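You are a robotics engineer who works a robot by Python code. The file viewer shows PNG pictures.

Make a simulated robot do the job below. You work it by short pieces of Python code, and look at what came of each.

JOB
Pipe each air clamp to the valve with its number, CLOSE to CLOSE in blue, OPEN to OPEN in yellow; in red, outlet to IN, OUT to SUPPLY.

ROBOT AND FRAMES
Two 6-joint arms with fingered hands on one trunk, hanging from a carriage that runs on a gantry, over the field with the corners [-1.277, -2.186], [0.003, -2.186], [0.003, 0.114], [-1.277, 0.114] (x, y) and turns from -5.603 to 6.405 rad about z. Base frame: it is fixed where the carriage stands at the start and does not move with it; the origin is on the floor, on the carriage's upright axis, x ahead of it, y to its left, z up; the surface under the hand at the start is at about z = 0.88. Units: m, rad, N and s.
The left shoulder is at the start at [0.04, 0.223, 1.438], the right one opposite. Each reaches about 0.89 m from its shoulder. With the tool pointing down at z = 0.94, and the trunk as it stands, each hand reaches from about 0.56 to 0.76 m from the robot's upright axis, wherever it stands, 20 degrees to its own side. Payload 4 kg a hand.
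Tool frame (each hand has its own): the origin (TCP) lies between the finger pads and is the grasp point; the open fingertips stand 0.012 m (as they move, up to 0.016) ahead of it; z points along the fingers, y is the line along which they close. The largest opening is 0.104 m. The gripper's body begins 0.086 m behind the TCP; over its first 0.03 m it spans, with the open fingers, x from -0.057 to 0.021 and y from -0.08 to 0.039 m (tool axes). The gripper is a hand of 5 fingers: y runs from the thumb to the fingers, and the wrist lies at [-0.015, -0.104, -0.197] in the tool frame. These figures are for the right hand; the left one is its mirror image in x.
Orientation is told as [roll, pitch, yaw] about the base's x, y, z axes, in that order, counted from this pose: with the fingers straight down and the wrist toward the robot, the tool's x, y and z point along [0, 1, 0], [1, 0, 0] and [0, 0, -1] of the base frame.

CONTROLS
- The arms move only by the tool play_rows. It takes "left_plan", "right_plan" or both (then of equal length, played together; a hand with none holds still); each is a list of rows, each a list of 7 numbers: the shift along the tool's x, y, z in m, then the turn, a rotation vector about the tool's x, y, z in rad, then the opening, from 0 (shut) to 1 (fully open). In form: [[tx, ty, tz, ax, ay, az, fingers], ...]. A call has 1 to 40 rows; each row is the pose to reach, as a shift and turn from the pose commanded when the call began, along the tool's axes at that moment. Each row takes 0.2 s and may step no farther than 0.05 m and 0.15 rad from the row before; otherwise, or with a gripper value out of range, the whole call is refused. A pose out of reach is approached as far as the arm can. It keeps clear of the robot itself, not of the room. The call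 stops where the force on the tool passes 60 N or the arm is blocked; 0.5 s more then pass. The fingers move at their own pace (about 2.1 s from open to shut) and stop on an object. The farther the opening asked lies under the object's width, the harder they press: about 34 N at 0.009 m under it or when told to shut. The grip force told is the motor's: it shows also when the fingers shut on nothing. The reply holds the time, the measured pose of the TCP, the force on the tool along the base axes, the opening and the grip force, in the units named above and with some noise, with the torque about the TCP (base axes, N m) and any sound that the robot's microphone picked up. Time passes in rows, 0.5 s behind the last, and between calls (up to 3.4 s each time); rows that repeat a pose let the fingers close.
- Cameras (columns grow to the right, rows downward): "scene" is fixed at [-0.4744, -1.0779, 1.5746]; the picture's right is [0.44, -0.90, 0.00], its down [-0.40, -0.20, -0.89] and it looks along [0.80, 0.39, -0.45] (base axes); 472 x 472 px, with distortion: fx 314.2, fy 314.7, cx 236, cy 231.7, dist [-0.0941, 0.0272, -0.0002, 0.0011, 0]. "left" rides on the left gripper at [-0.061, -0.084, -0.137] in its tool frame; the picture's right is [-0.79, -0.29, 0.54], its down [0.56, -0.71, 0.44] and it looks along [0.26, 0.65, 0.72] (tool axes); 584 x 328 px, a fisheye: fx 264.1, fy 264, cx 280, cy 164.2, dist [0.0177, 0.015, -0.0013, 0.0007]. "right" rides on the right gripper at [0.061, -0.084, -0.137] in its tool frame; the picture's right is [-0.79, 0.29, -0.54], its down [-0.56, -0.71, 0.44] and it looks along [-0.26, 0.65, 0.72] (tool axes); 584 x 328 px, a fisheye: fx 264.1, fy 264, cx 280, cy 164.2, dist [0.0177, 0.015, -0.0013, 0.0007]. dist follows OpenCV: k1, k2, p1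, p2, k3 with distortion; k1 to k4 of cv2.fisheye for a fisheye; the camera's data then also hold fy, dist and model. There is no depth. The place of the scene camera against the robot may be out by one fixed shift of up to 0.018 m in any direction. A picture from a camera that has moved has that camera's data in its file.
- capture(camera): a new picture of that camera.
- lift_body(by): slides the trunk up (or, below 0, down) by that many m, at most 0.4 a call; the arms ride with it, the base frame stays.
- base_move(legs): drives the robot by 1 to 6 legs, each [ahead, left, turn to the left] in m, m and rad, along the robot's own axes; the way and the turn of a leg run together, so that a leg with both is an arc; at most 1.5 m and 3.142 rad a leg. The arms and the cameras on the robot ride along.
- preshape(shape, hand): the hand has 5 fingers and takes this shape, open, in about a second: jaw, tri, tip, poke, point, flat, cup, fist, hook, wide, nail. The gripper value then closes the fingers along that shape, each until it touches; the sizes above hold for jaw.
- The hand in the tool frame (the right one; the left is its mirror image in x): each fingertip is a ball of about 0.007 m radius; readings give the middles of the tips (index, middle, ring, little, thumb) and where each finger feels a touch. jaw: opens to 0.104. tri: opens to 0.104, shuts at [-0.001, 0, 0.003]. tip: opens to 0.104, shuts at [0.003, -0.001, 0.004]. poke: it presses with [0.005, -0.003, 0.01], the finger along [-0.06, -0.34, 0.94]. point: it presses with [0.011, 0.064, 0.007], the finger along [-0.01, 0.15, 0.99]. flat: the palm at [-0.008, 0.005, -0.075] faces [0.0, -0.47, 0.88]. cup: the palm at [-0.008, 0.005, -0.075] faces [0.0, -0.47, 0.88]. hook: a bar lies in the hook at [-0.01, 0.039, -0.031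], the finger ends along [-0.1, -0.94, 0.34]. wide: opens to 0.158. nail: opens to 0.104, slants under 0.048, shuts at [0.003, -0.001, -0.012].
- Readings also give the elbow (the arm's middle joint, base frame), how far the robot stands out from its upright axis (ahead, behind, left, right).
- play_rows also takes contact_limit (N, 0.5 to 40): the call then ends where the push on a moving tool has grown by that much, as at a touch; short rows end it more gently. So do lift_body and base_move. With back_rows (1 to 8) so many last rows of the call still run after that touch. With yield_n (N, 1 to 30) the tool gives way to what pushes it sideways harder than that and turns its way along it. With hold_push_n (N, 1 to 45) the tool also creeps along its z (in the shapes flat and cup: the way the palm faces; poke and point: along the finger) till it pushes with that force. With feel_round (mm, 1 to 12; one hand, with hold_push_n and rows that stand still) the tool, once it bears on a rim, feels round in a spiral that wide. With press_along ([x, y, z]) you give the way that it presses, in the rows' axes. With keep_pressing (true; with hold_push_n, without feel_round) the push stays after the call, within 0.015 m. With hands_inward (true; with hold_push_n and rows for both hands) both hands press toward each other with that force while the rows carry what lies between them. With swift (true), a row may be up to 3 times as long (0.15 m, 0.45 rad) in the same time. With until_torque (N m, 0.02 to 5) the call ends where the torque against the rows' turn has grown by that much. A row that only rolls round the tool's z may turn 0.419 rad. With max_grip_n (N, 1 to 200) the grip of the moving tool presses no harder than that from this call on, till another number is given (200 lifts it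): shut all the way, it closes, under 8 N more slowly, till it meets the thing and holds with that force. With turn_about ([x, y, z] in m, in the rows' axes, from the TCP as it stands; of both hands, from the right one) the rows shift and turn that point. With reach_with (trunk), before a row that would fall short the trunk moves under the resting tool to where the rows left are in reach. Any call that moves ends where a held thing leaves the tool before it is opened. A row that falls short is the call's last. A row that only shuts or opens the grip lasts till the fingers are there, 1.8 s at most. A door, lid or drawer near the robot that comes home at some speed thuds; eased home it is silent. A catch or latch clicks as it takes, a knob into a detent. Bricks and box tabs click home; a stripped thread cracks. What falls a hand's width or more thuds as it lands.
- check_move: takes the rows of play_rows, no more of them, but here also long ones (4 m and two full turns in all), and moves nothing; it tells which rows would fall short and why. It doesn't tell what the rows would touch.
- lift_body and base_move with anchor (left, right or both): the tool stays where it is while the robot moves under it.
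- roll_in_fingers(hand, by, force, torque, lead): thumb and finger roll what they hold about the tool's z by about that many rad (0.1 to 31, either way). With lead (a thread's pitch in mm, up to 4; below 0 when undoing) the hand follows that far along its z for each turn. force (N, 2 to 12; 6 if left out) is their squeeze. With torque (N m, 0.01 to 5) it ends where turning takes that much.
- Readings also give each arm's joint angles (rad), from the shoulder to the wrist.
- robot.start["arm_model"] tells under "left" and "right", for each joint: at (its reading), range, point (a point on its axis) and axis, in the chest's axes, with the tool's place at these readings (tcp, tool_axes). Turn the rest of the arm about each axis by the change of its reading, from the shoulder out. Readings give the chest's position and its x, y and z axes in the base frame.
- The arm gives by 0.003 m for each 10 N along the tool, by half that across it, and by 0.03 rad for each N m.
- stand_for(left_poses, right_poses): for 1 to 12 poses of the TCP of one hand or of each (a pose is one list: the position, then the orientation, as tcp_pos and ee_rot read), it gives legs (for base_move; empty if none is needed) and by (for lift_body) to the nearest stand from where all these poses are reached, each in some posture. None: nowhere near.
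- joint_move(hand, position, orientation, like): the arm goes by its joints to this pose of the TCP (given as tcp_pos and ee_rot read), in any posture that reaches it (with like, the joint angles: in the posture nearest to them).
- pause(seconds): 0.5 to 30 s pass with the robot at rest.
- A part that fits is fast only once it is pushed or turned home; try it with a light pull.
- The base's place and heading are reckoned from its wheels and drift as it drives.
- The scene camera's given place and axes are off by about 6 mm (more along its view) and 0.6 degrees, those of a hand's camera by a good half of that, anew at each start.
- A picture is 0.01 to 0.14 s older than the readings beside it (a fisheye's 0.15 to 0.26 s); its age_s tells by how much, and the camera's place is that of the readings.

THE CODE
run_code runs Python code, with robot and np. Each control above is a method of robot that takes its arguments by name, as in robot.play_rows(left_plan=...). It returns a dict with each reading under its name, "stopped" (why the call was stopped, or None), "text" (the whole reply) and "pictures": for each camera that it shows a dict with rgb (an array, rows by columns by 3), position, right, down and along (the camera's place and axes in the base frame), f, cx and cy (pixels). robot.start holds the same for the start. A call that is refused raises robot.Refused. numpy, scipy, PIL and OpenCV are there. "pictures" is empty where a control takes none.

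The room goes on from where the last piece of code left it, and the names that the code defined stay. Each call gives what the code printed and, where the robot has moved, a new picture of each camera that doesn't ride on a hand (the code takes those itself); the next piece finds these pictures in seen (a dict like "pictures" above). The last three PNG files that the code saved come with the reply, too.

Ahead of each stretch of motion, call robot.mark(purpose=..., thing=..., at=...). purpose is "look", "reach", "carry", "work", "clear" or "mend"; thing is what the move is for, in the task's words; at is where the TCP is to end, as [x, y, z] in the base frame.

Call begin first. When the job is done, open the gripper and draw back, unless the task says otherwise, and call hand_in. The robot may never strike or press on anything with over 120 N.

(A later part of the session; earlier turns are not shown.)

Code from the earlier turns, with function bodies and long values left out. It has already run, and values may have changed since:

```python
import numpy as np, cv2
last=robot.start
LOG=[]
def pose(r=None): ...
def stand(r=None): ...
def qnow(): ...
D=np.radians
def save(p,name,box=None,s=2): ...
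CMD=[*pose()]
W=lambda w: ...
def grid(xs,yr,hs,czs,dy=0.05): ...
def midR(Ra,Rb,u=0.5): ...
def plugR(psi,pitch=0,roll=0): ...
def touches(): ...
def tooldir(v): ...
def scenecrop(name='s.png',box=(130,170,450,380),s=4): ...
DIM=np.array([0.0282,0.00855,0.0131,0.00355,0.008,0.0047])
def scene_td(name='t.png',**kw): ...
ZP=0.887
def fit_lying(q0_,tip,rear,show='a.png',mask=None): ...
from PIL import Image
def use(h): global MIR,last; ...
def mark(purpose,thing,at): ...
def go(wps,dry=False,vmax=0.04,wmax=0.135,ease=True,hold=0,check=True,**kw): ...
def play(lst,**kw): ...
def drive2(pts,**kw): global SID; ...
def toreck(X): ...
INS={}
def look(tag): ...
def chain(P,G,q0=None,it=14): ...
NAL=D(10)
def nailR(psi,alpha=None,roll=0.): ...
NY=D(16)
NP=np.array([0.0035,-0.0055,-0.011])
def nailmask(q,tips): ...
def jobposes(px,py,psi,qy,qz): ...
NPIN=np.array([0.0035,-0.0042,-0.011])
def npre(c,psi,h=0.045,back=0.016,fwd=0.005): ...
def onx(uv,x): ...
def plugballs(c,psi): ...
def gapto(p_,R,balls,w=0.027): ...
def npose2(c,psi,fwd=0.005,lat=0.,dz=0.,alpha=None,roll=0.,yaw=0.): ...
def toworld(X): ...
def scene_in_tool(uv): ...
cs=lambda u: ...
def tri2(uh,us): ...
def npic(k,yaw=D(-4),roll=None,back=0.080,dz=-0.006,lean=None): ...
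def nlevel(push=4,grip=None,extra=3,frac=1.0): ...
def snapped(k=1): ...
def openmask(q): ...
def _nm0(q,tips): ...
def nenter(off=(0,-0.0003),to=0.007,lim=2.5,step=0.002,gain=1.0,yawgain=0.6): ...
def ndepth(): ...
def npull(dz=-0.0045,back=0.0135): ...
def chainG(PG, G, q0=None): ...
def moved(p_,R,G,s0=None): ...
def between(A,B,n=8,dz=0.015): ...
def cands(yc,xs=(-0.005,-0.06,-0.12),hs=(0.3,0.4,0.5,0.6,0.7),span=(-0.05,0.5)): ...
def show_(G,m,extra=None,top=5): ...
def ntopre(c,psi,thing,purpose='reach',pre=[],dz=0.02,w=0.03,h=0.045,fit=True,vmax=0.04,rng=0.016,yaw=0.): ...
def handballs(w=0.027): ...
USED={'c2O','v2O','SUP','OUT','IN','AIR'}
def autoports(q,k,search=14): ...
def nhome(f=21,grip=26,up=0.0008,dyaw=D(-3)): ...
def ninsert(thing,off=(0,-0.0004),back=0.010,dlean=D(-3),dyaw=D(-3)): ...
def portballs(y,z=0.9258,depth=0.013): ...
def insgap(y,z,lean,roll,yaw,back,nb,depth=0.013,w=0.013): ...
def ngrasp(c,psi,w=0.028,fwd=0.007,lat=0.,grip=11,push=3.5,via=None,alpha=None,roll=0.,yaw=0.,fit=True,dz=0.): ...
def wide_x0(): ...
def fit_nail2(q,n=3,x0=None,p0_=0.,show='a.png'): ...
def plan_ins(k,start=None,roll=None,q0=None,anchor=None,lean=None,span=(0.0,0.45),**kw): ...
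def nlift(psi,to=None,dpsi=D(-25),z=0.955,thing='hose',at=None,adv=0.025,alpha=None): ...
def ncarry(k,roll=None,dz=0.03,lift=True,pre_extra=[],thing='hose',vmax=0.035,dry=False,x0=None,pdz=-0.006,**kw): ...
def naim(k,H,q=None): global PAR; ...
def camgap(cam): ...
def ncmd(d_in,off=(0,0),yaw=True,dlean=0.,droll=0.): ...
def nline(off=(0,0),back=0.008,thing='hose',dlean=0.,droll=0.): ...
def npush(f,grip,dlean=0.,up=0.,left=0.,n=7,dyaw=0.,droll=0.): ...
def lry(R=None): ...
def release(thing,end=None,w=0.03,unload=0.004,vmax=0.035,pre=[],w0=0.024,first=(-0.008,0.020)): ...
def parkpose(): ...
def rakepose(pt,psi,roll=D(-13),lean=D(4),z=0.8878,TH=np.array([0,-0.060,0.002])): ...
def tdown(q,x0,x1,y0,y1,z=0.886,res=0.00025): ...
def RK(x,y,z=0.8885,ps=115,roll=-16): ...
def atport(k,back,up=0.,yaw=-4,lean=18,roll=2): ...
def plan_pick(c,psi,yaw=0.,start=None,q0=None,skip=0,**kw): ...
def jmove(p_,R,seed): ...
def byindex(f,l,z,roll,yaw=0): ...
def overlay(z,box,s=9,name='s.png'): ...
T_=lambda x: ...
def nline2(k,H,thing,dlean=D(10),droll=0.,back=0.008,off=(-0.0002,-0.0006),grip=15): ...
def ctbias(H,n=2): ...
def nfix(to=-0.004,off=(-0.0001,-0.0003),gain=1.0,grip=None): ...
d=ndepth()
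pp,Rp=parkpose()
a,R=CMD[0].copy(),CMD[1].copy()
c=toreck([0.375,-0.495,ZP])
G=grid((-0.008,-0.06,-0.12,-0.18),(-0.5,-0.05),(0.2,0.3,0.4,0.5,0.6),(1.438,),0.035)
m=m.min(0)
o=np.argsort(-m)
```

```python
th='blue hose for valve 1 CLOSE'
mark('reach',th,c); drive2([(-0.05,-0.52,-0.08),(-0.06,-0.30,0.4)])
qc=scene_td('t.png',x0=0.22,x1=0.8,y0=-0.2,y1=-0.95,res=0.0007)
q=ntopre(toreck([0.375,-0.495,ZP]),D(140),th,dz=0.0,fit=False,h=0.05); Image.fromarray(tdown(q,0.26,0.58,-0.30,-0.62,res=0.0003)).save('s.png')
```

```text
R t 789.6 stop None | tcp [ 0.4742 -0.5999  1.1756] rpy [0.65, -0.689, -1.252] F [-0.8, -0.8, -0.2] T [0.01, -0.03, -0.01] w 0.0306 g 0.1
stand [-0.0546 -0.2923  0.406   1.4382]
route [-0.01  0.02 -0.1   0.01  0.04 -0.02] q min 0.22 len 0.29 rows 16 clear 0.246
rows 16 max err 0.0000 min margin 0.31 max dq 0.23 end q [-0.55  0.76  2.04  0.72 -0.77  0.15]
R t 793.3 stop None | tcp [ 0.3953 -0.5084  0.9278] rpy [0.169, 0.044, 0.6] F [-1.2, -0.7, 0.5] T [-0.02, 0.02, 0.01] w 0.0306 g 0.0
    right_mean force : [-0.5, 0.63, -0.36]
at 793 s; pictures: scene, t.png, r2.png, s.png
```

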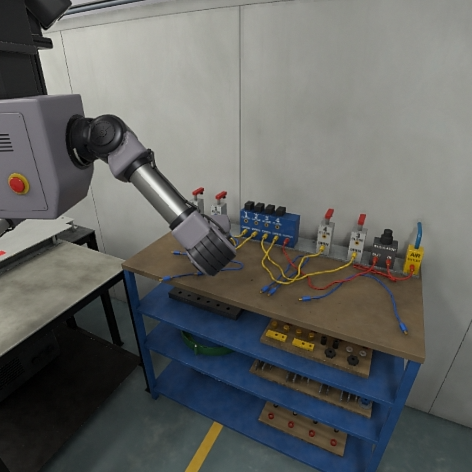

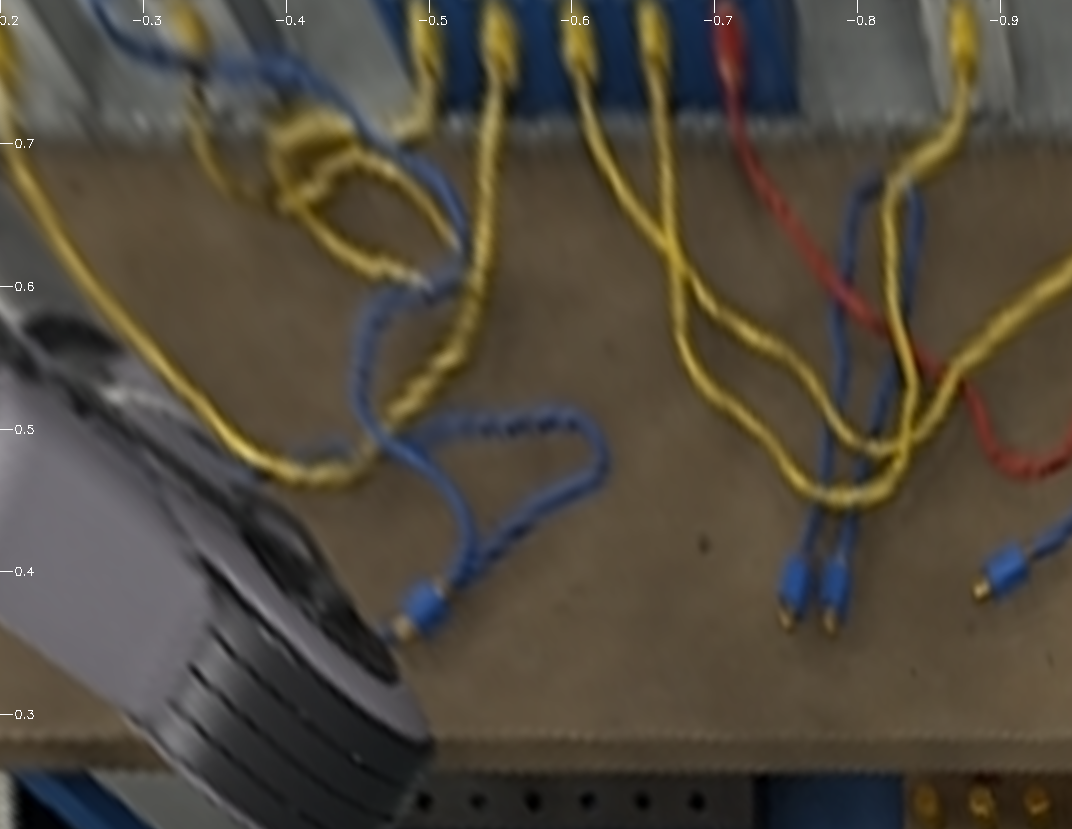

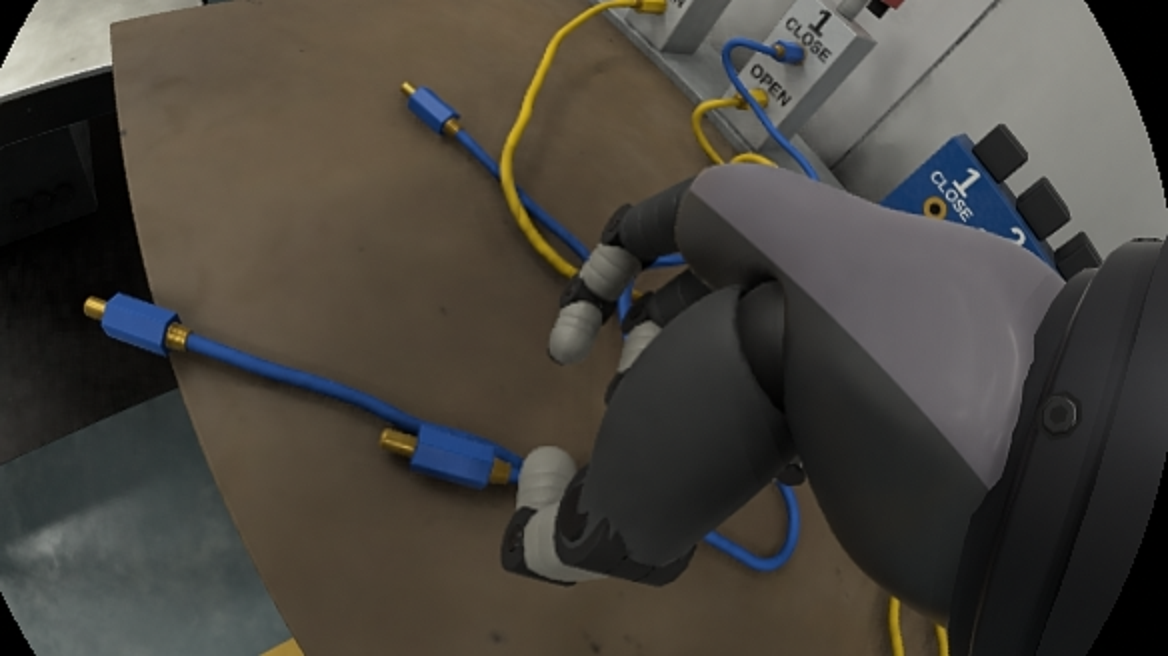

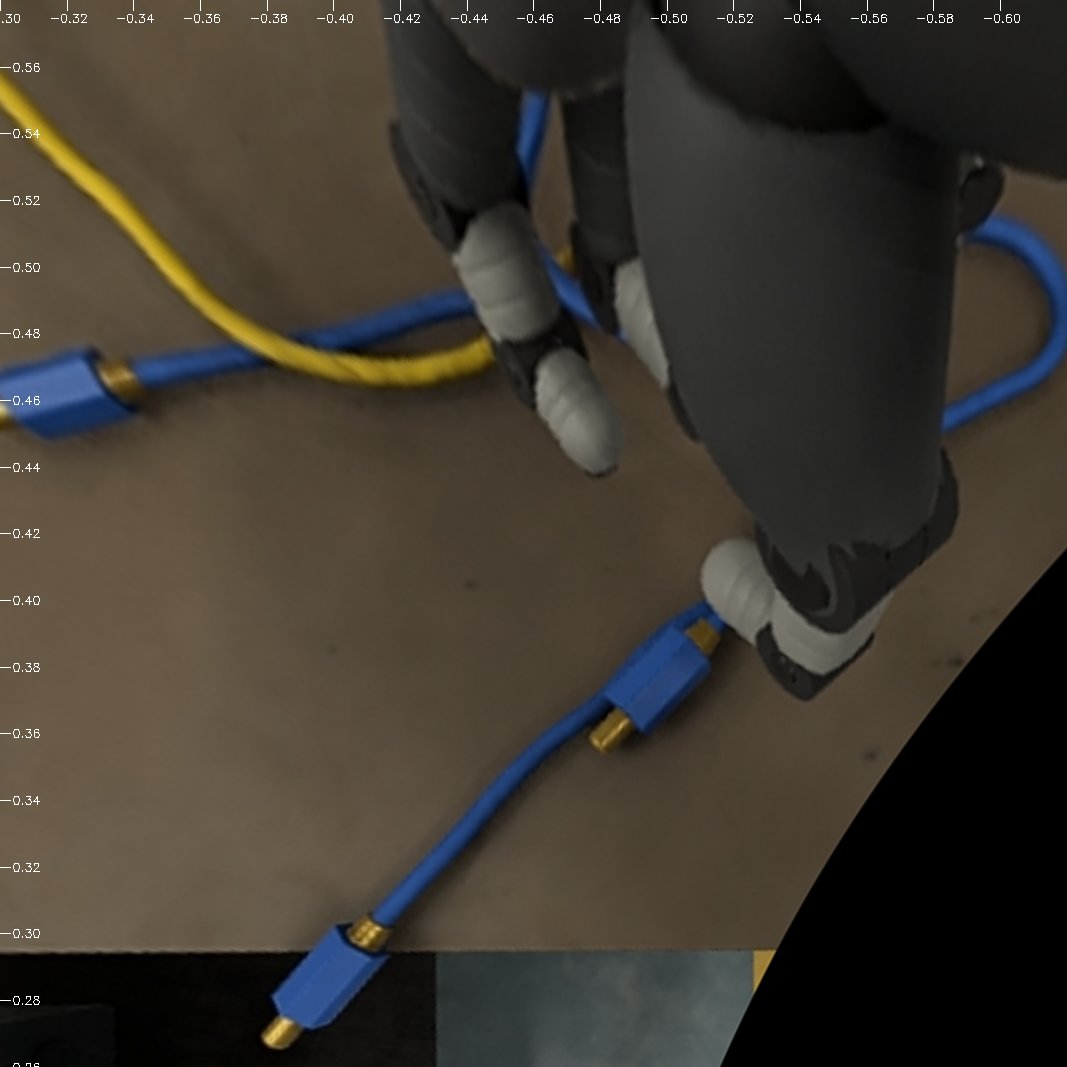

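```python
import inspect
q=look('pre'); save(q,'r2.png')
c,psi=fit_lying(q,np.array([381,439])/2,np.array([493,467])/2)
from PIL import Image
Image.fromarray(tdown(q,0.30,0.46,-0.42,-0.60,res=0.00025)).save('td.png')
print(DIM,NP,NY,NAL)
```

```text
lying [ 0.3754 -0.4976] dz 0.4 psi,pitch,roll [133.6   0.2  24. ] rms 5.8
[0.0282 0.0086 0.0131 0.0036 0.008  0.0047] [ 0.0035 -0.0055 -0.011 ] 0.2792526803190927 0.17453292519943295
at 793 s; pictures: r2.png, a.png, td.png
```

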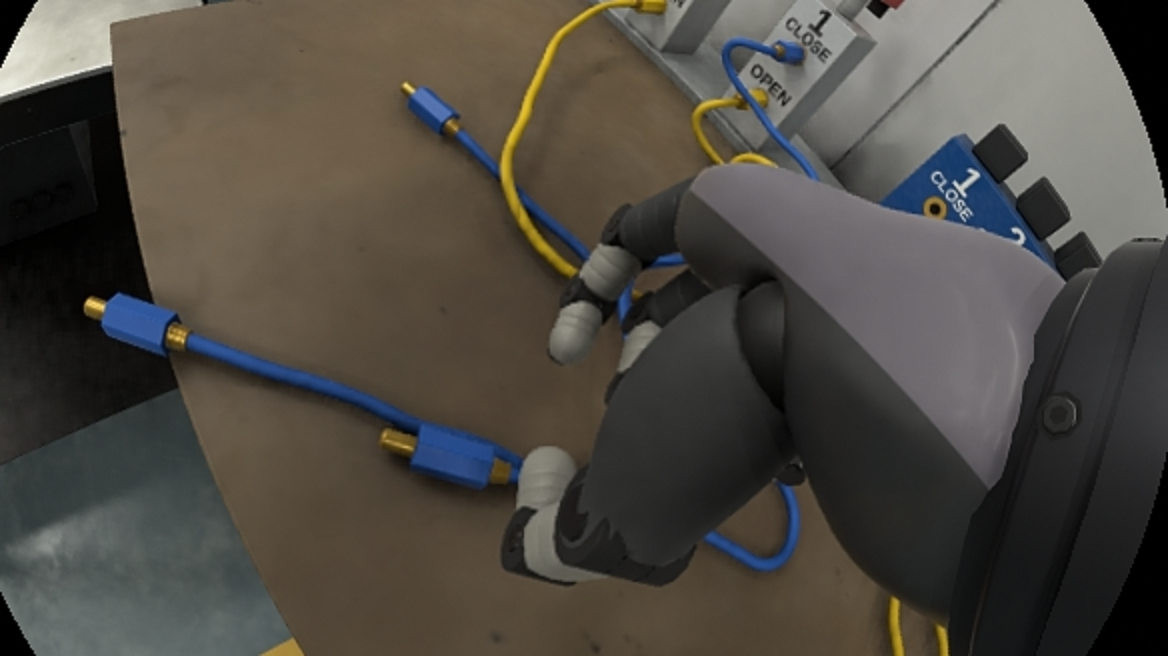

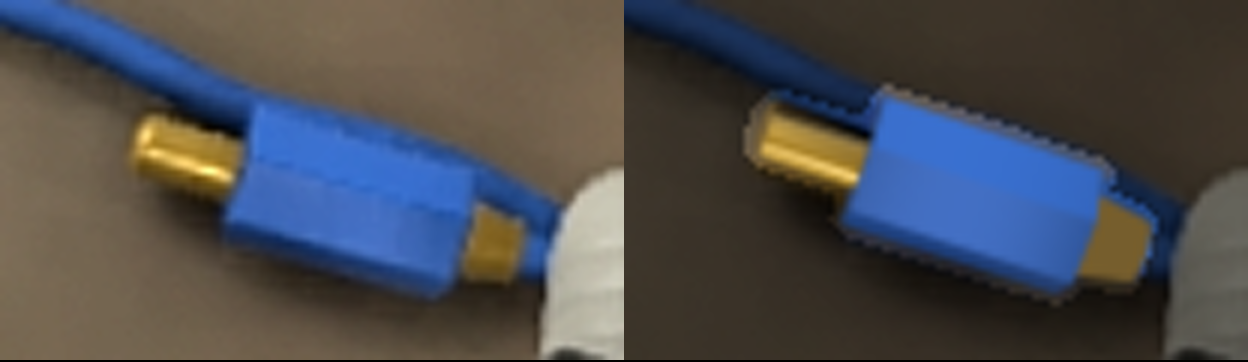

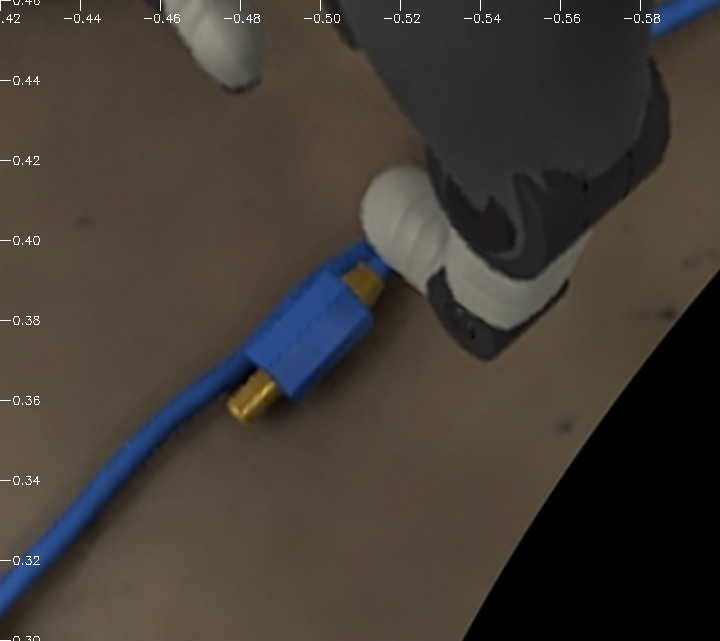

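```python
print(NPIN)
g,Rg=npose2(c,psi,0.005,0,0,D(15),D(-1))
tips=np.array(last['right_fingertips']); B=plugR(psi)
print(np.round(((tips@Rg.T+g)-np.r_[c[:2],0.88])@B*1000,1))
Hb=handballs(0.03); Pw=(Hb[:,:3]@Rg.T+g-np.r_[c[:2],0.88])@B; I=np.argsort(Pw[:,2]-Hb[:,3])[:8]; print(np.round(np.c_[Pw[I],Hb[I,3]]*1000,1))
print(CMD[0],pose()[0],last['right_width'])
scenecrop
scene_td('t.png')
```

```text
[ 0.0035 -0.0042 -0.011 ]
[[ -8.3 -25.3   8.5]
 [-27.2   4.   38.2]
 [-42.4  10.9  42.4]
 [-59.6  19.9  45.9]
 [ -2.9  18.9   9.5]]
[[ -7.8 -25.8   7.5   6.5]
 [ -8.6 -29.6   7.7   6.7]
 [ -9.3 -33.3   8.    6.9]
 [-10.  -37.1   8.2   7.1]
 [-10.7 -40.8   8.4   7.3]
 [-11.5 -44.6   8.6   7.5]
 [-11.5 -44.6   8.6   7.5]
 [ -2.6  19.4   9.2   7. ]]
[ 0.3949 -0.5083  0.9274] [ 0.3953 -0.5084  0.9278] 0.0306
at 793 s; pictures: t.png
```

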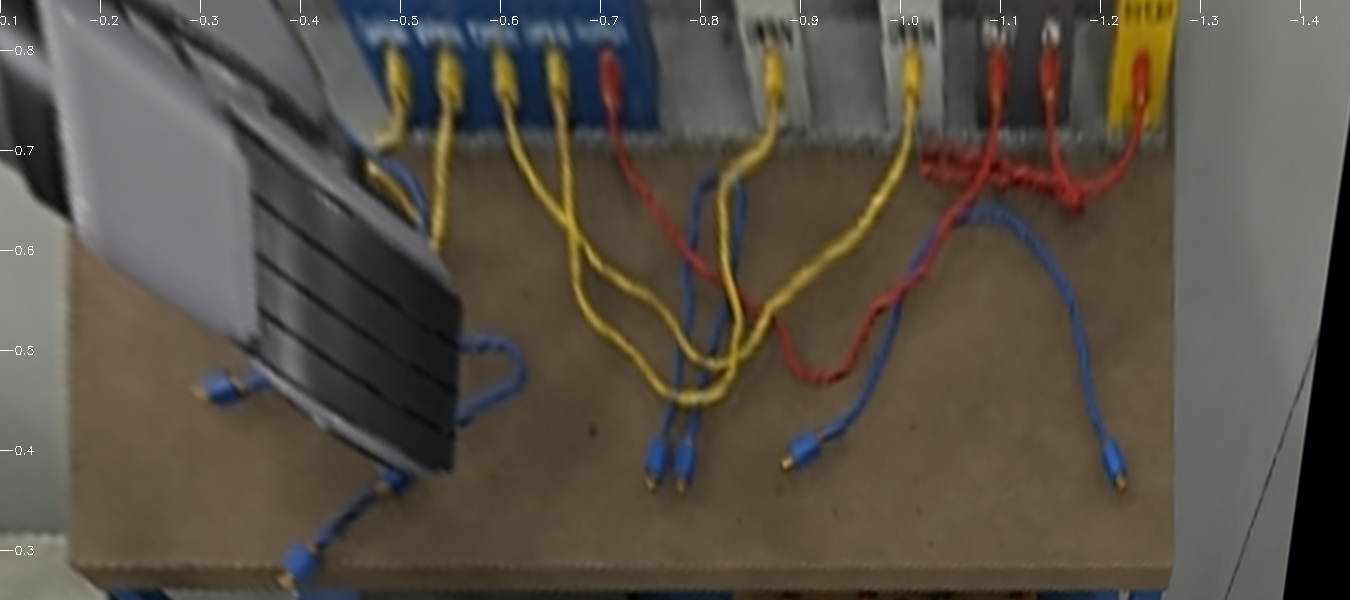

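```python
g,Rg=npose2(c,psi,0.008,0,0.0025,D(15),D(-12)); Hb=handballs(0.028); Pw=(Hb[:,:3]@Rg.T+g-np.r_[c[:2],0.88])@plugR(psi); I=np.argsort(Pw[:,2]-Hb[:,3])[:6]; print(np.round(np.c_[Pw[I],Hb[I,3]]*1000,1))
mark('reach',th,g)
q,_=ngrasp(c,psi,0.028,0.008,0,alpha=D(15),roll=D(-12),push=4.0,fit=False,dz=0.0025)
print(last['right_width'],last['right_grip_force'],last['right_ft_force'])
H=fit_nail2(q,p0_=-D(15))
```

```text
[[-3.  41.8  9.4  9. ]
 [-3.  41.8  9.4  9. ]
 [-3.6 37.1  9.1  8.6]
 [-4.2 32.5  8.9  8.2]
 [-4.7 27.8  8.6  7.8]
 [-5.3 23.2  8.3  7.4]]
rows 5 max err 0.0000 min margin 0.48 max dq 0.12 end q [-0.57  0.65  1.87  0.94 -0.46 -0.08]
R t 794.7 stop None | tcp [ 0.3858 -0.5012  0.8786] rpy [0.304, -0.129, 0.494] F [-1.1, -0.2, 0.4] T [0.0, 0.02, 0.03] w 0.0277 g 0.0
tips tool [ 0.0077  0.0202 -0.0115  0.0015 -0.0218 -0.0123] world [ 0.4001 -0.4891  0.8944  0.3665 -0.5142  0.8879]
  touch 4 [-0.0054, -0.0234, -0.0064] rel [-0.0069 -0.0016  0.0059] world [ 0.3682 -0.5187  0.88  ]
R t 797.2 stop None | tcp [ 0.3873 -0.5022  0.8783] rpy [0.302, -0.132, 0.496] F [-0.9, 0.0, 5.1] T [0.03, -0.04, 0.0] w 0.0093 g 10.5
    right_mean force : [-0.24, 0.09, 3.91]
tips tool [ 0.0066  0.0089 -0.0118  0.0002 -0.0147 -0.013 ] world [ 0.3922 -0.4964  0.8926  0.3748 -0.5131  0.8887]
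  touch 0 [0.0044, 0.0057, -0.0087] rel [-0.0022 -0.0032  0.0031] world [ 0.3904 -0.4987  0.8886]
  touch 4 [0.0017, -0.0097, -0.0111] rel [0.0015 0.005  0.0019] world [ 0.3784 -0.5089  0.888 ]
0.0093 10.5 [-0.9, 0.0, 5.1]
in pinch fwd,lat,up [ 8.7  0.1 -2.3] yaw,pitch,roll [ 18.9 -16.5  43.5] rms 5.5 tip [ 35.3 -14.    0. ]
at 797 s; pictures: scene, r2.png, a.png
```

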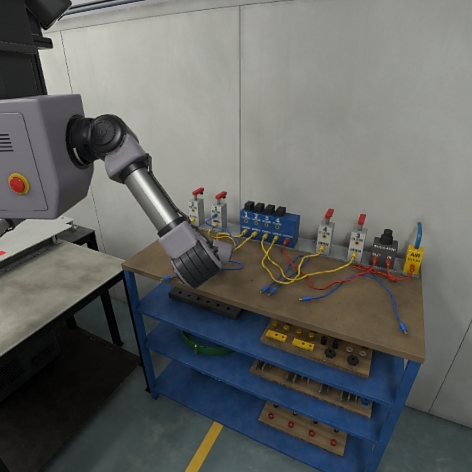

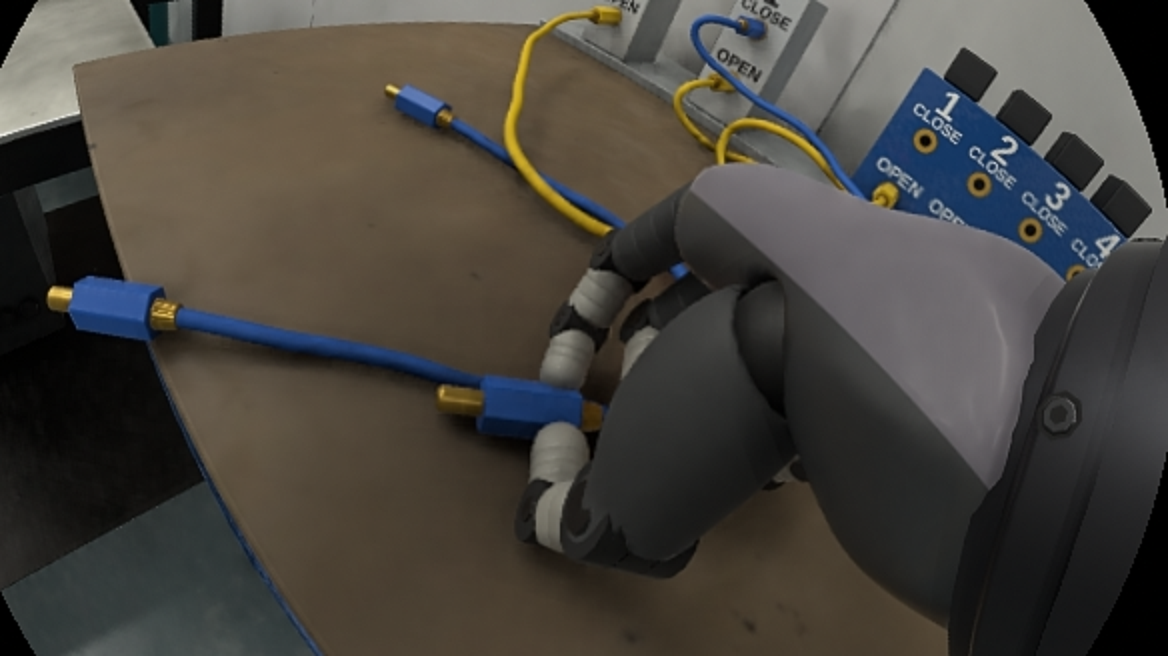

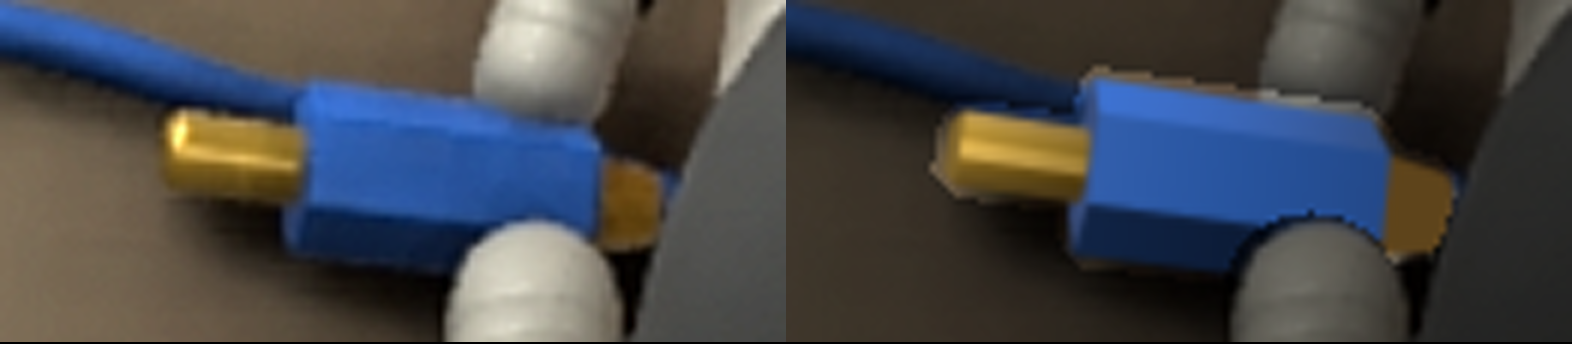

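```python
ws=[(round(L['time']) if 'time' in L else i,L.get('right_width'),L.get('right_grip_force')) for i,L in enumerate(LOG) if L.get('right_grip_force',0)>9 and L.get('right_grip_force',0)<12]
print([w[1] for w in ws[-60:]])
print(npic('v1C',roll=D(8)))
```

```text
[0.0111, 0.0094, 0.0077, 0.0075, 0.0051, 0.0051, 0.0137, 0.0103, 0.0092, 0.0082, 0.0083, 0.0078, 0.0079, 0.0076, 0.0104, 0.0108, 0.0111, 0.0141, 0.0133, 0.0132, 0.0, 0.0118, 0.0117, 0.0108, 0.0095, 0.0135, 0.01, 0.0099, 0.0096, 0.0096, 0.0067, 0.008, 0.008, 0.0079, 0.0079, 0.0072, 0.0121, 0.0092, 0.0092, 0.0091, 0.009, 0.0085, 0.0077, 0.0111, 0.0078, 0.0076, 0.0132, 0.0085, 0.0093]
(array([ 0.6314, -0.5347,  0.9568]), array([[ 0.8896, -0.3282,  0.3176],
       [-0.3784, -0.9191,  0.1101],
       [ 0.2558, -0.2181, -0.9418]]))
at 797 s; pictures: none, as the robot has not moved
```

```python
k='v1C'
nlift(psi,to=(0.41,-0.495),dpsi=D(-28),z=0.965,thing=th,at=npic(k)[0],alpha=D(13))
q=look('lift'); save(q,'r2.png'); H=fit_nail2(q,x0=H['x'])
g=plan_ins(k,roll=D(6))
```

```text
rows 7 max err 0.0000 min margin 0.40 max dq 0.31 end q [-0.49  0.54  2.11  0.22 -0.99  0.84]
R t 799.1 stop None | tcp [ 0.4127 -0.4967  0.9509] rpy [0.223, 0.066, -0.007] F [-0.4, 0.0, -1.3] T [-0.04, 0.02, 0.03] w 0.0084 g 5.3
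tips tool [ 0.0068  0.0094 -0.0111  0.0002 -0.0147 -0.013 ] world [ 0.4229 -0.4926  0.9626  0.3989 -0.4993  0.9646]
  touch 0 [0.0044, 0.0053, -0.0084] rel [-0.0024 -0.0041  0.0027] world [ 0.4186 -0.4943  0.9597]
  touch 4 [0.002, -0.0102, -0.0079] rel [0.0018 0.0045 0.0051] world [ 0.4031 -0.4964  0.9597]
in pinch fwd,lat,up [ 8.3 -0.3 -5.7] yaw,pitch,roll [ 19.6 -13.5  37.9] rms 5.6 tip [ 34.8 -13.5   1.8]
   [-0.005  -0.2873  0.4     1.438 ] q 0.25 sc 0.23
   [-0.005  -0.2873  0.408   1.438 ] q 0.25 sc 0.23
   [-0.005  -0.2523  0.4     1.438 ] q 0.27 sc 0.23
   [-0.005  -0.2523  0.408   1.438 ] q 0.26 sc 0.22
   [-0.005  -0.3223  0.4     1.438 ] q 0.25 sc 0.22
   here -0.15
   hand after drive [ 0.4655 -0.4943  0.9532]
at 799 s; pictures: scene, r2.png, a.png
```

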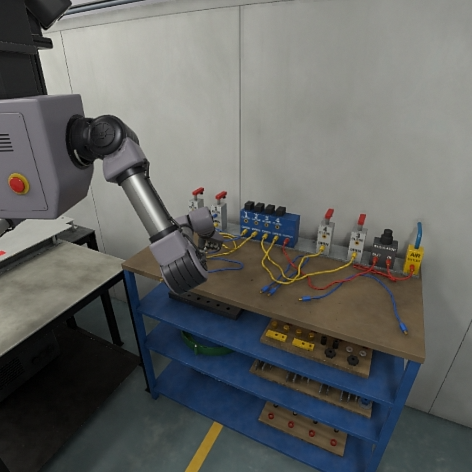

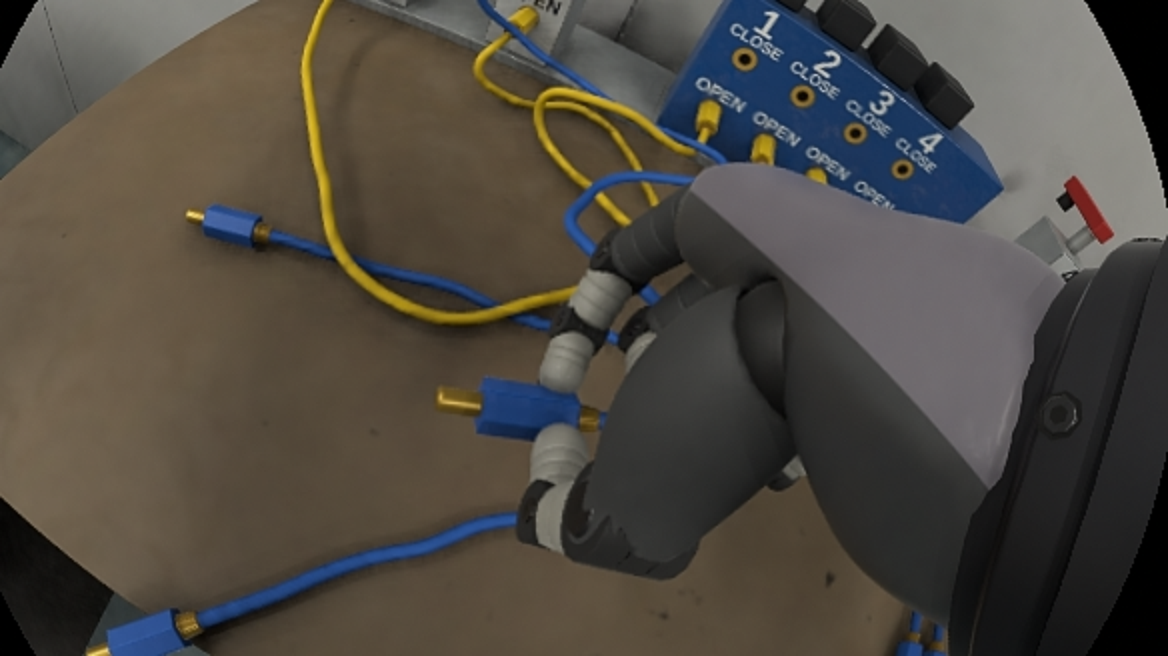

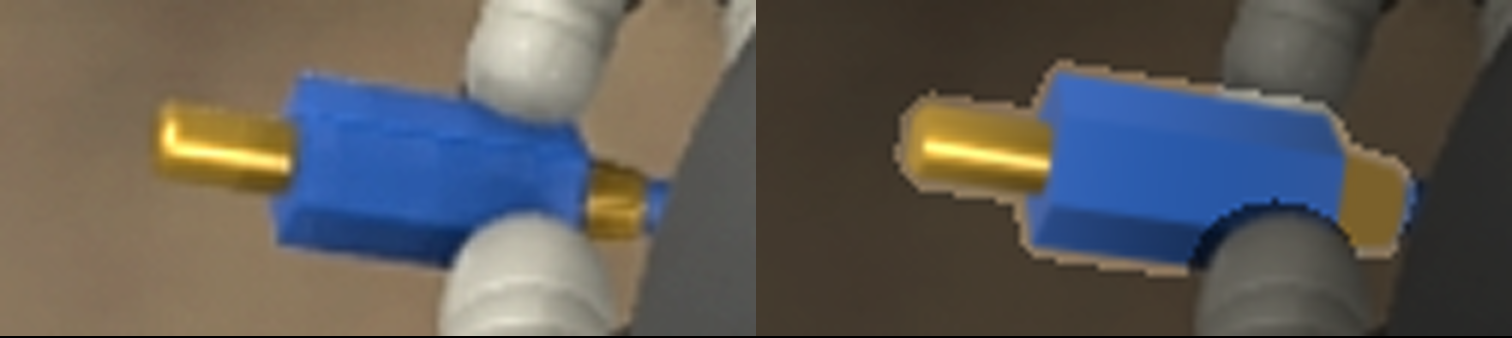

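```python
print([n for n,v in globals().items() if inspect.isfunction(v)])
Image.fromarray(tdown(q,0.28,0.56,-0.28,-0.56,res=0.0004)).save('td.png')
print([(L.get('right_width'),L.get('right_grip_force')) for L in LOG if 3<L.get('right_grip_force',0)<9])
```

```text
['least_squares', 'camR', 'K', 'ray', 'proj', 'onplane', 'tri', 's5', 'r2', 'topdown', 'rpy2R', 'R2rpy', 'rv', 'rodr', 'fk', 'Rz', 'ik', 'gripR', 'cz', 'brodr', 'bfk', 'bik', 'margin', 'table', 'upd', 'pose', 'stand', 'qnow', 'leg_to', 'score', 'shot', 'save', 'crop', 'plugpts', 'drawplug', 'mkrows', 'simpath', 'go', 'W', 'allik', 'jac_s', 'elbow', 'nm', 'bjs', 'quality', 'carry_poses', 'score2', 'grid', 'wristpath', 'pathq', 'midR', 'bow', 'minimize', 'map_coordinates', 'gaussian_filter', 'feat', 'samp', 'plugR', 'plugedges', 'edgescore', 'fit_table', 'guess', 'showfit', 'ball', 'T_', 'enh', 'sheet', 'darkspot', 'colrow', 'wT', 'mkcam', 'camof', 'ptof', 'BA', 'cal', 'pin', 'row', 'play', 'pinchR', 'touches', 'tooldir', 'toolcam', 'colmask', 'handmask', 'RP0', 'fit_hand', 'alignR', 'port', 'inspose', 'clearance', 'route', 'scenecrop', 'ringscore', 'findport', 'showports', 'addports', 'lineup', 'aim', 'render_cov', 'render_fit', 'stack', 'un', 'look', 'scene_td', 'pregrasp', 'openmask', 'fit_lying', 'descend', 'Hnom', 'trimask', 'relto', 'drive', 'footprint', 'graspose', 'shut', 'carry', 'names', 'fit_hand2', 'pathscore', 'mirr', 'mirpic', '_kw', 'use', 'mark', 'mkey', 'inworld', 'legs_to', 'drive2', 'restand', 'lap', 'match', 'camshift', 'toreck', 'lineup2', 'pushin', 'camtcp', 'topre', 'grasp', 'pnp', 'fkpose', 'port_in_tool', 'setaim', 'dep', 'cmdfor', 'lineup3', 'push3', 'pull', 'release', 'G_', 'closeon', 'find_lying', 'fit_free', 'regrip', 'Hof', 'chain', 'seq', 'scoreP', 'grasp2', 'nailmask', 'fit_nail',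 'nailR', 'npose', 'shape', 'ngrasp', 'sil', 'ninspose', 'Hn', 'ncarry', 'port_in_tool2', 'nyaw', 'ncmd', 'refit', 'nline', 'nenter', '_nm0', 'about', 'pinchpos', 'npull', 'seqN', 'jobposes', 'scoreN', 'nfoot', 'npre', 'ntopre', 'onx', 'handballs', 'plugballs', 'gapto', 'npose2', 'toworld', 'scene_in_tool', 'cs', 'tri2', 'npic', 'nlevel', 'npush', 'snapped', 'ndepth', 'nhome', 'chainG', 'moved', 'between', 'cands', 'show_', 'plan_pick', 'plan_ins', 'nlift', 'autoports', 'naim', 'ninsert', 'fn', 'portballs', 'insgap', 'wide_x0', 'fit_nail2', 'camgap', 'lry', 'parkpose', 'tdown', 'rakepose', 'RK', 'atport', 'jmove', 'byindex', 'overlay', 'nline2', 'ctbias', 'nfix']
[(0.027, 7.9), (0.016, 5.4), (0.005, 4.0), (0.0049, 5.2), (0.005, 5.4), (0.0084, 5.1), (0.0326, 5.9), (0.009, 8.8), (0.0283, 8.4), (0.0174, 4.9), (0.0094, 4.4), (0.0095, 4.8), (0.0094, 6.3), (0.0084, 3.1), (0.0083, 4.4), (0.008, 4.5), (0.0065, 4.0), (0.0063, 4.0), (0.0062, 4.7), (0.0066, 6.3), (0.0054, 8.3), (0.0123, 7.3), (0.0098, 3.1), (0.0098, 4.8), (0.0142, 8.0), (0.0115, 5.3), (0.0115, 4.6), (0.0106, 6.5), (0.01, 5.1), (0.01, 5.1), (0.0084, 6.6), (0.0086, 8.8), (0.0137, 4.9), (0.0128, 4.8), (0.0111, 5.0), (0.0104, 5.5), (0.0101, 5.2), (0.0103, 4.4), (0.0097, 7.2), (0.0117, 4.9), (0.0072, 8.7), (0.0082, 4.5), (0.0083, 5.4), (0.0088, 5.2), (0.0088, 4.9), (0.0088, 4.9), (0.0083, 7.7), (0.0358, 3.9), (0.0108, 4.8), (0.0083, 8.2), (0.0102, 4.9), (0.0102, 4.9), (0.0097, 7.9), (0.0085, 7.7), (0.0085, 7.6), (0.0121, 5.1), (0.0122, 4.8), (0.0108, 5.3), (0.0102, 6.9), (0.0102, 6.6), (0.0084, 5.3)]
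at 799 s; pictures: td.png
```

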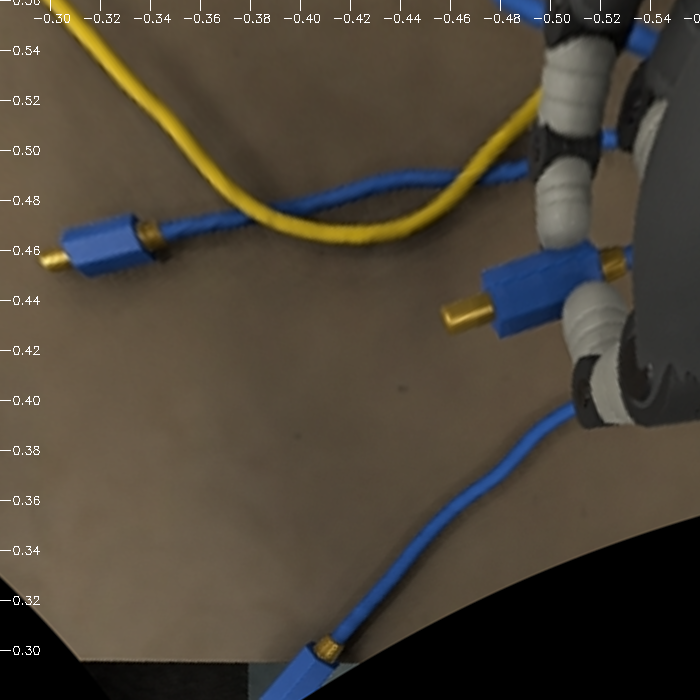

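```python
c=toreck([0.397,-0.44,ZP]); psi=D(110)
g1,R1=npose2(c,psi,0.008,0,0.0052,D(14),D(-1)); g0,_=npose2(c,psi,0.008,0,0.0,D(14),D(-1))
mark('mend',th,g0)
go([(g1+[0,0,0.02],R1,0.0),(g1,R1,0.0)],vmax=0.025,wmax=0.12)
play([(g1,R1,W(0.024)),(g1,R1,W(0.024)),(g0+[0,0,0.002],R1,W(0.024)),(g0,R1,W(0.024))]); touches()
q=look('pre'); save(q,'r2.png')
```

```text
rows 6 max err 0.0000 min margin 0.41 max dq 0.09 end q [-0.39  0.25  1.91  0.17 -0.87  0.53]
R t 800.7 stop None | tcp [ 0.4018 -0.4482  0.8795] rpy [0.245, 0.056, 0.075] F [-0.1, -0.7, 0.7] T [-0.01, -0.05, 0.01] w 0.0087 g 5.0
R t 802.6 stop None | tcp [ 0.4023 -0.4475  0.8747] rpy [0.243, 0.056, 0.072] F [0.3, 0.3, 2.6] T [-0.02, -0.03, 0.0] w 0.0249 g 0.0
tips tool [ 0.0076  0.0185 -0.0117 -0.0002 -0.0199 -0.013 ] world [ 0.4211 -0.4416  0.8868  0.3834 -0.4522  0.8884]
  touch 0 [0.003, 0.014, -0.006] rel [-0.0046 -0.0045  0.0057] world [ 0.4165 -0.445   0.8805]
at 803 s; pictures: scene, r2.png
```

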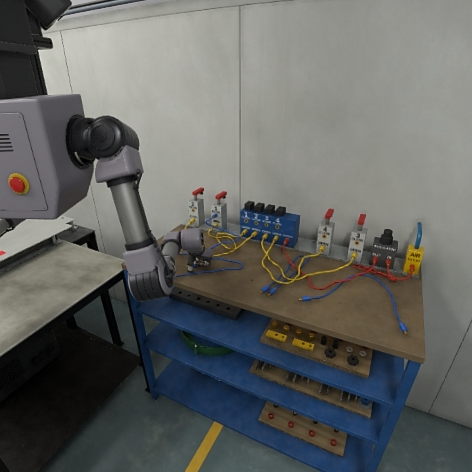

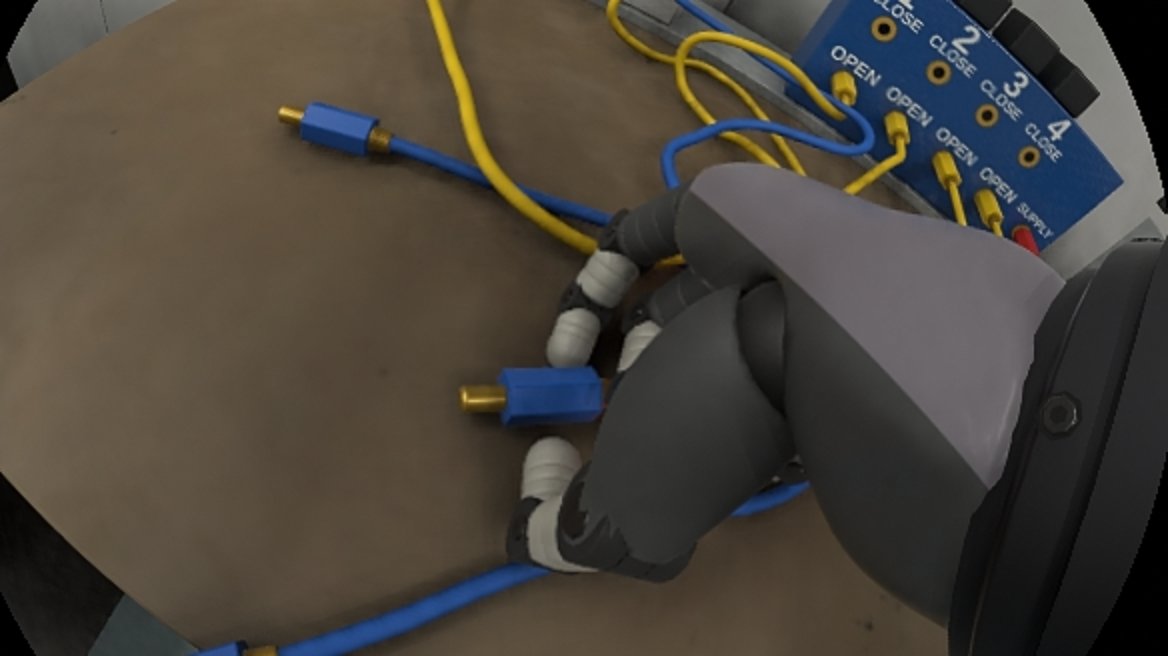

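```python
c,psi2=fit_lying(q,np.array([461,398])/2,np.array([615,394])/2,mask=nailmask(q,q['tips']))
g,Rg=npose2(c,psi2,0.008,0,0,D(14),D(-1)); print(g,CMD[0],(g-CMD[0])@plugR(psi2))
```

```text
lying [ 0.4032 -0.4428] dz -0.5 psi,pitch,roll [124.   -0.1  30.6] rms 5.3
[ 0.4114 -0.4491  0.8753] [ 0.4033 -0.4486  0.8753] [-0.0049 -0.0064  0.    ]
at 803 s; pictures: a.png
```

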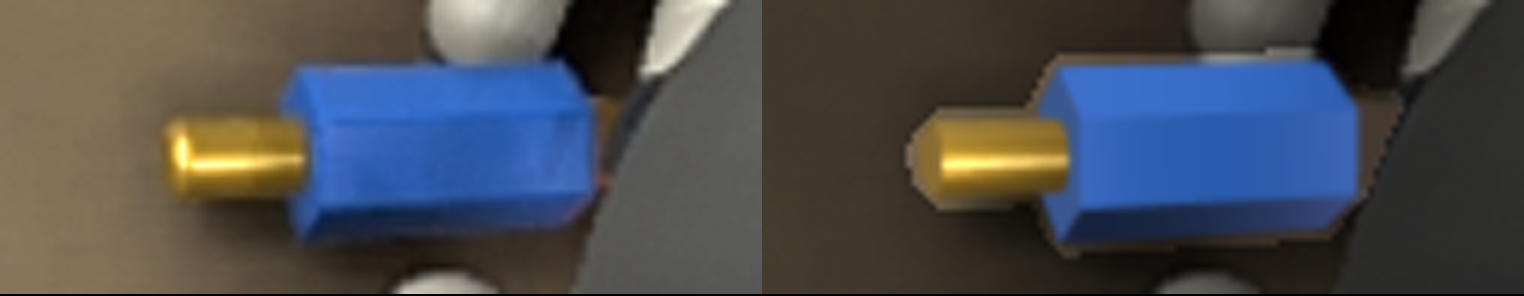

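```python
psi=psi2-D(3)
g,Rg=npose2(c,psi,0.008,0.001,0,D(14),D(-1)); a,R=CMD[0].copy(),CMD[1].copy()
play([((a+g)/2+[0,0,0.0015],midR(R,Rg,0.5),W(0.0245)),(g+[0,0,0.0005],Rg,W(0.0245)),(g,Rg,W(0.0245))])
play([(g,Rg,W(0.0245))]*2+[(g,Rg,0.0)]*5,max_grip_n=11,hold_push_n=4.5,press_along=tooldir([0,0,-1]))
if last['right_grip_force']<2.4: play([(CMD[0].copy(),CMD[1].copy(),0.0)]*3)
touches(); q=look('shut'); save(q,'r2.png'); H=fit_nail2(q,p0_=-D(14))
```

```text
R t 803.3 stop None | tcp [ 0.4098 -0.4499  0.875 ] rpy [0.241, 0.053, 0.267] F [-0.5, 0.7, 2.7] T [0.0, -0.03, 0.06] w 0.0251 g 0.1
R t 805.2 stop None | tcp [ 0.4091 -0.4504  0.8732] rpy [0.242, 0.053, 0.264] F [-0.2, -0.3, 4.5] T [0.02, -0.01, -0.01] w 0.0117 g 10.8
    right_mean force : [0.17, -0.2, 3.29]
tips tool [ 0.0074  0.0095 -0.0133  0.0006 -0.0117 -0.0148] world [ 0.418  -0.4439  0.8874  0.3993 -0.4561  0.8883]
  touch 0 [0.0052, 0.0105, -0.0124] rel [-0.0022  0.001   0.0009] world [ 0.4194 -0.4455  0.8859]
  touch 4 [0.0006, -0.0073, -0.012] rel [0.     0.0044 0.0028] world [ 0.4033 -0.4544  0.8854]
in pinch fwd,lat,up [ 0.3 -1.3  2.6] yaw,pitch,roll [ 20.9 -14.2  11.1] rms 4.7 tip [29.9 -9.6 -9.8]
at 806 s; pictures: scene, r2.png, a.png
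```

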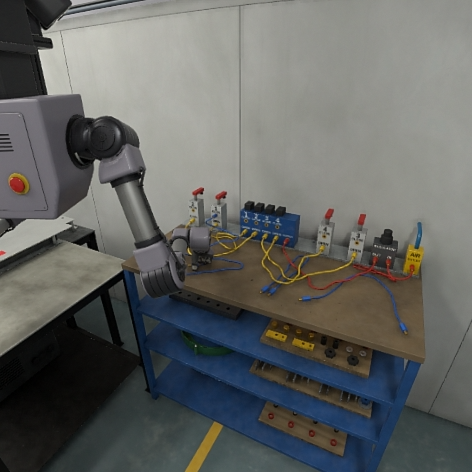

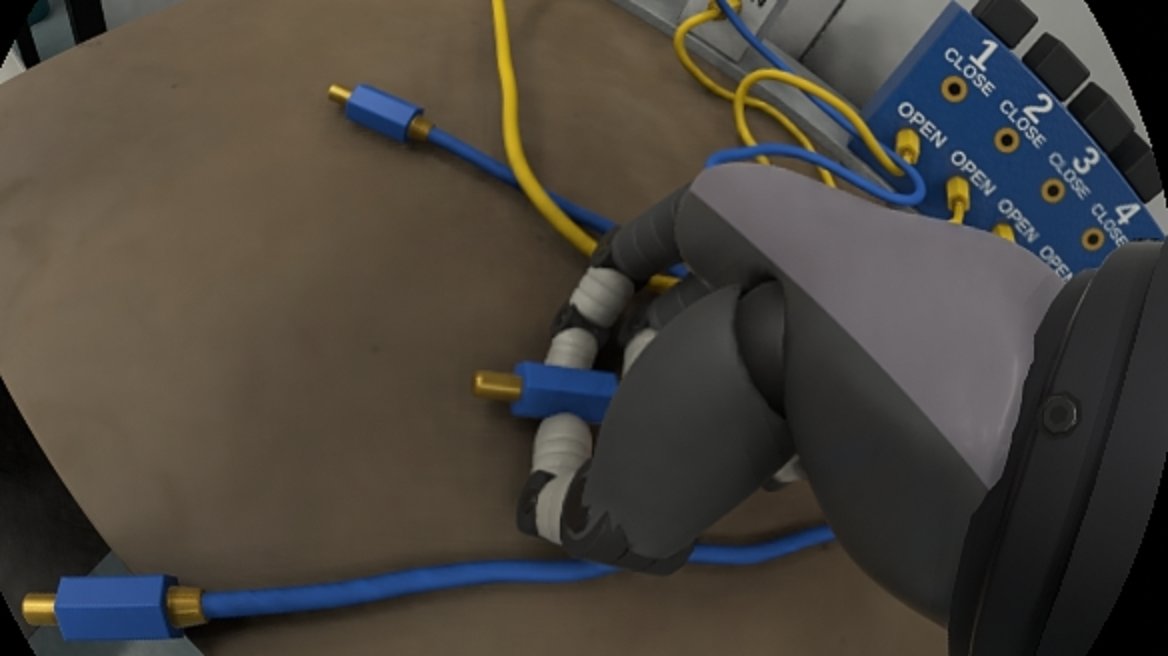

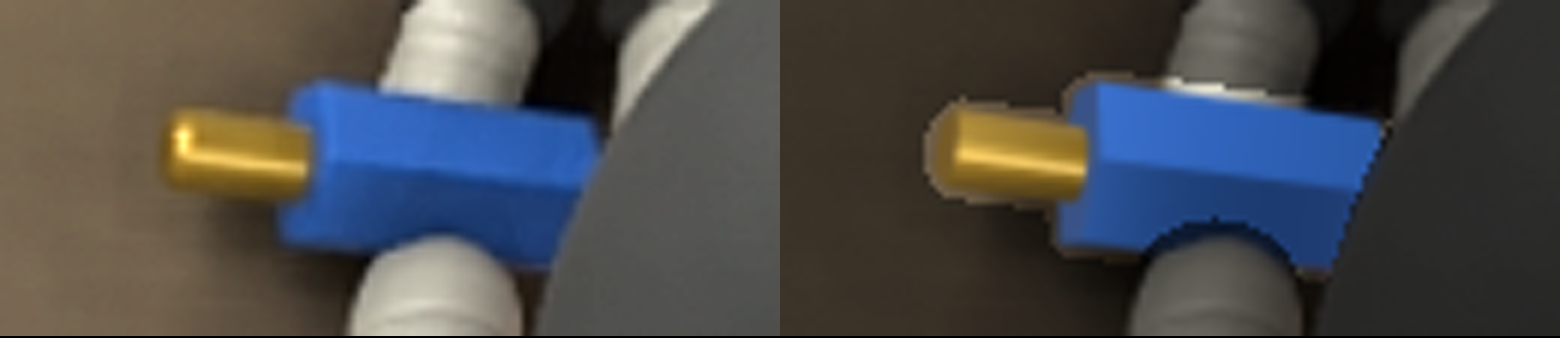

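```python
nb=[portballs(-0.5315),portballs(-0.581)]
for back in (0.0141+0.0003,0.0141+0.008):
  for lean in (14,18):
    for yaw in (-5,-10,-15):
        o=insgap(-0.5315,0.9755,lean,6,yaw,back,nb); print(round(back*1000),lean,yaw,np.round(np.array(o[0])*1000,1),'face %.1f'%(o[1]*1000))
# earlier fwd values of successful insertions are not stored; print thumb/index reach ahead of the pinch
R=nailR(D(-10),D(17),D(6)); Hb=handballs(0.013); Pw=(Hb[:,:3]-NP)@R.T; print(np.round(np.c_[Pw,Hb[:,3]][::3]*1000,1))
```

```text
14 14 -5 [37.1 32.8] face -0.3
14 14 -10 [37. 33.] face -3.0
14 14 -15 [36.9 33.5] face -5.7
14 18 -5 [37.1 32.5] face 0.3
14 18 -10 [37.  32.7] face -2.5
14 18 -15 [36.8 33.2] face -5.1
22 14 -5 [37.1 33.2] face 7.4
22 14 -10 [37.1 33.9] face 4.7
22 14 -15 [37.  34.9] face 2.0
22 18 -5 [37.1 32.9] face 8.0
22 18 -10 [37.  33.6] face 5.2
22 18 -15 [36.9 34.6] face 2.6
[[  1.4   9.6   2.8   7. ]
 [  5.4  22.6   8.    8.2]
 [  8.1  31.2  11.5   9. ]
 [  2.4  32.3  28.1  11.4]
 [ -1.3  33.   39.1  14. ]
 [ -8.4  22.8  51.5  17.6]
 [ -4.2 -18.4  -1.4   6.5]
 [ -8.5 -29.5  -2.3   7.1]
 [-11.4 -37.   -2.9   7.5]
 [-18.4 -48.    5.4   8.4]
 [-21.2  -4.5  14.    8. ]
 [-28.7 -20.6   7.6   8.6]]
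at 806 s; pictures: none, as the robot has not moved
```

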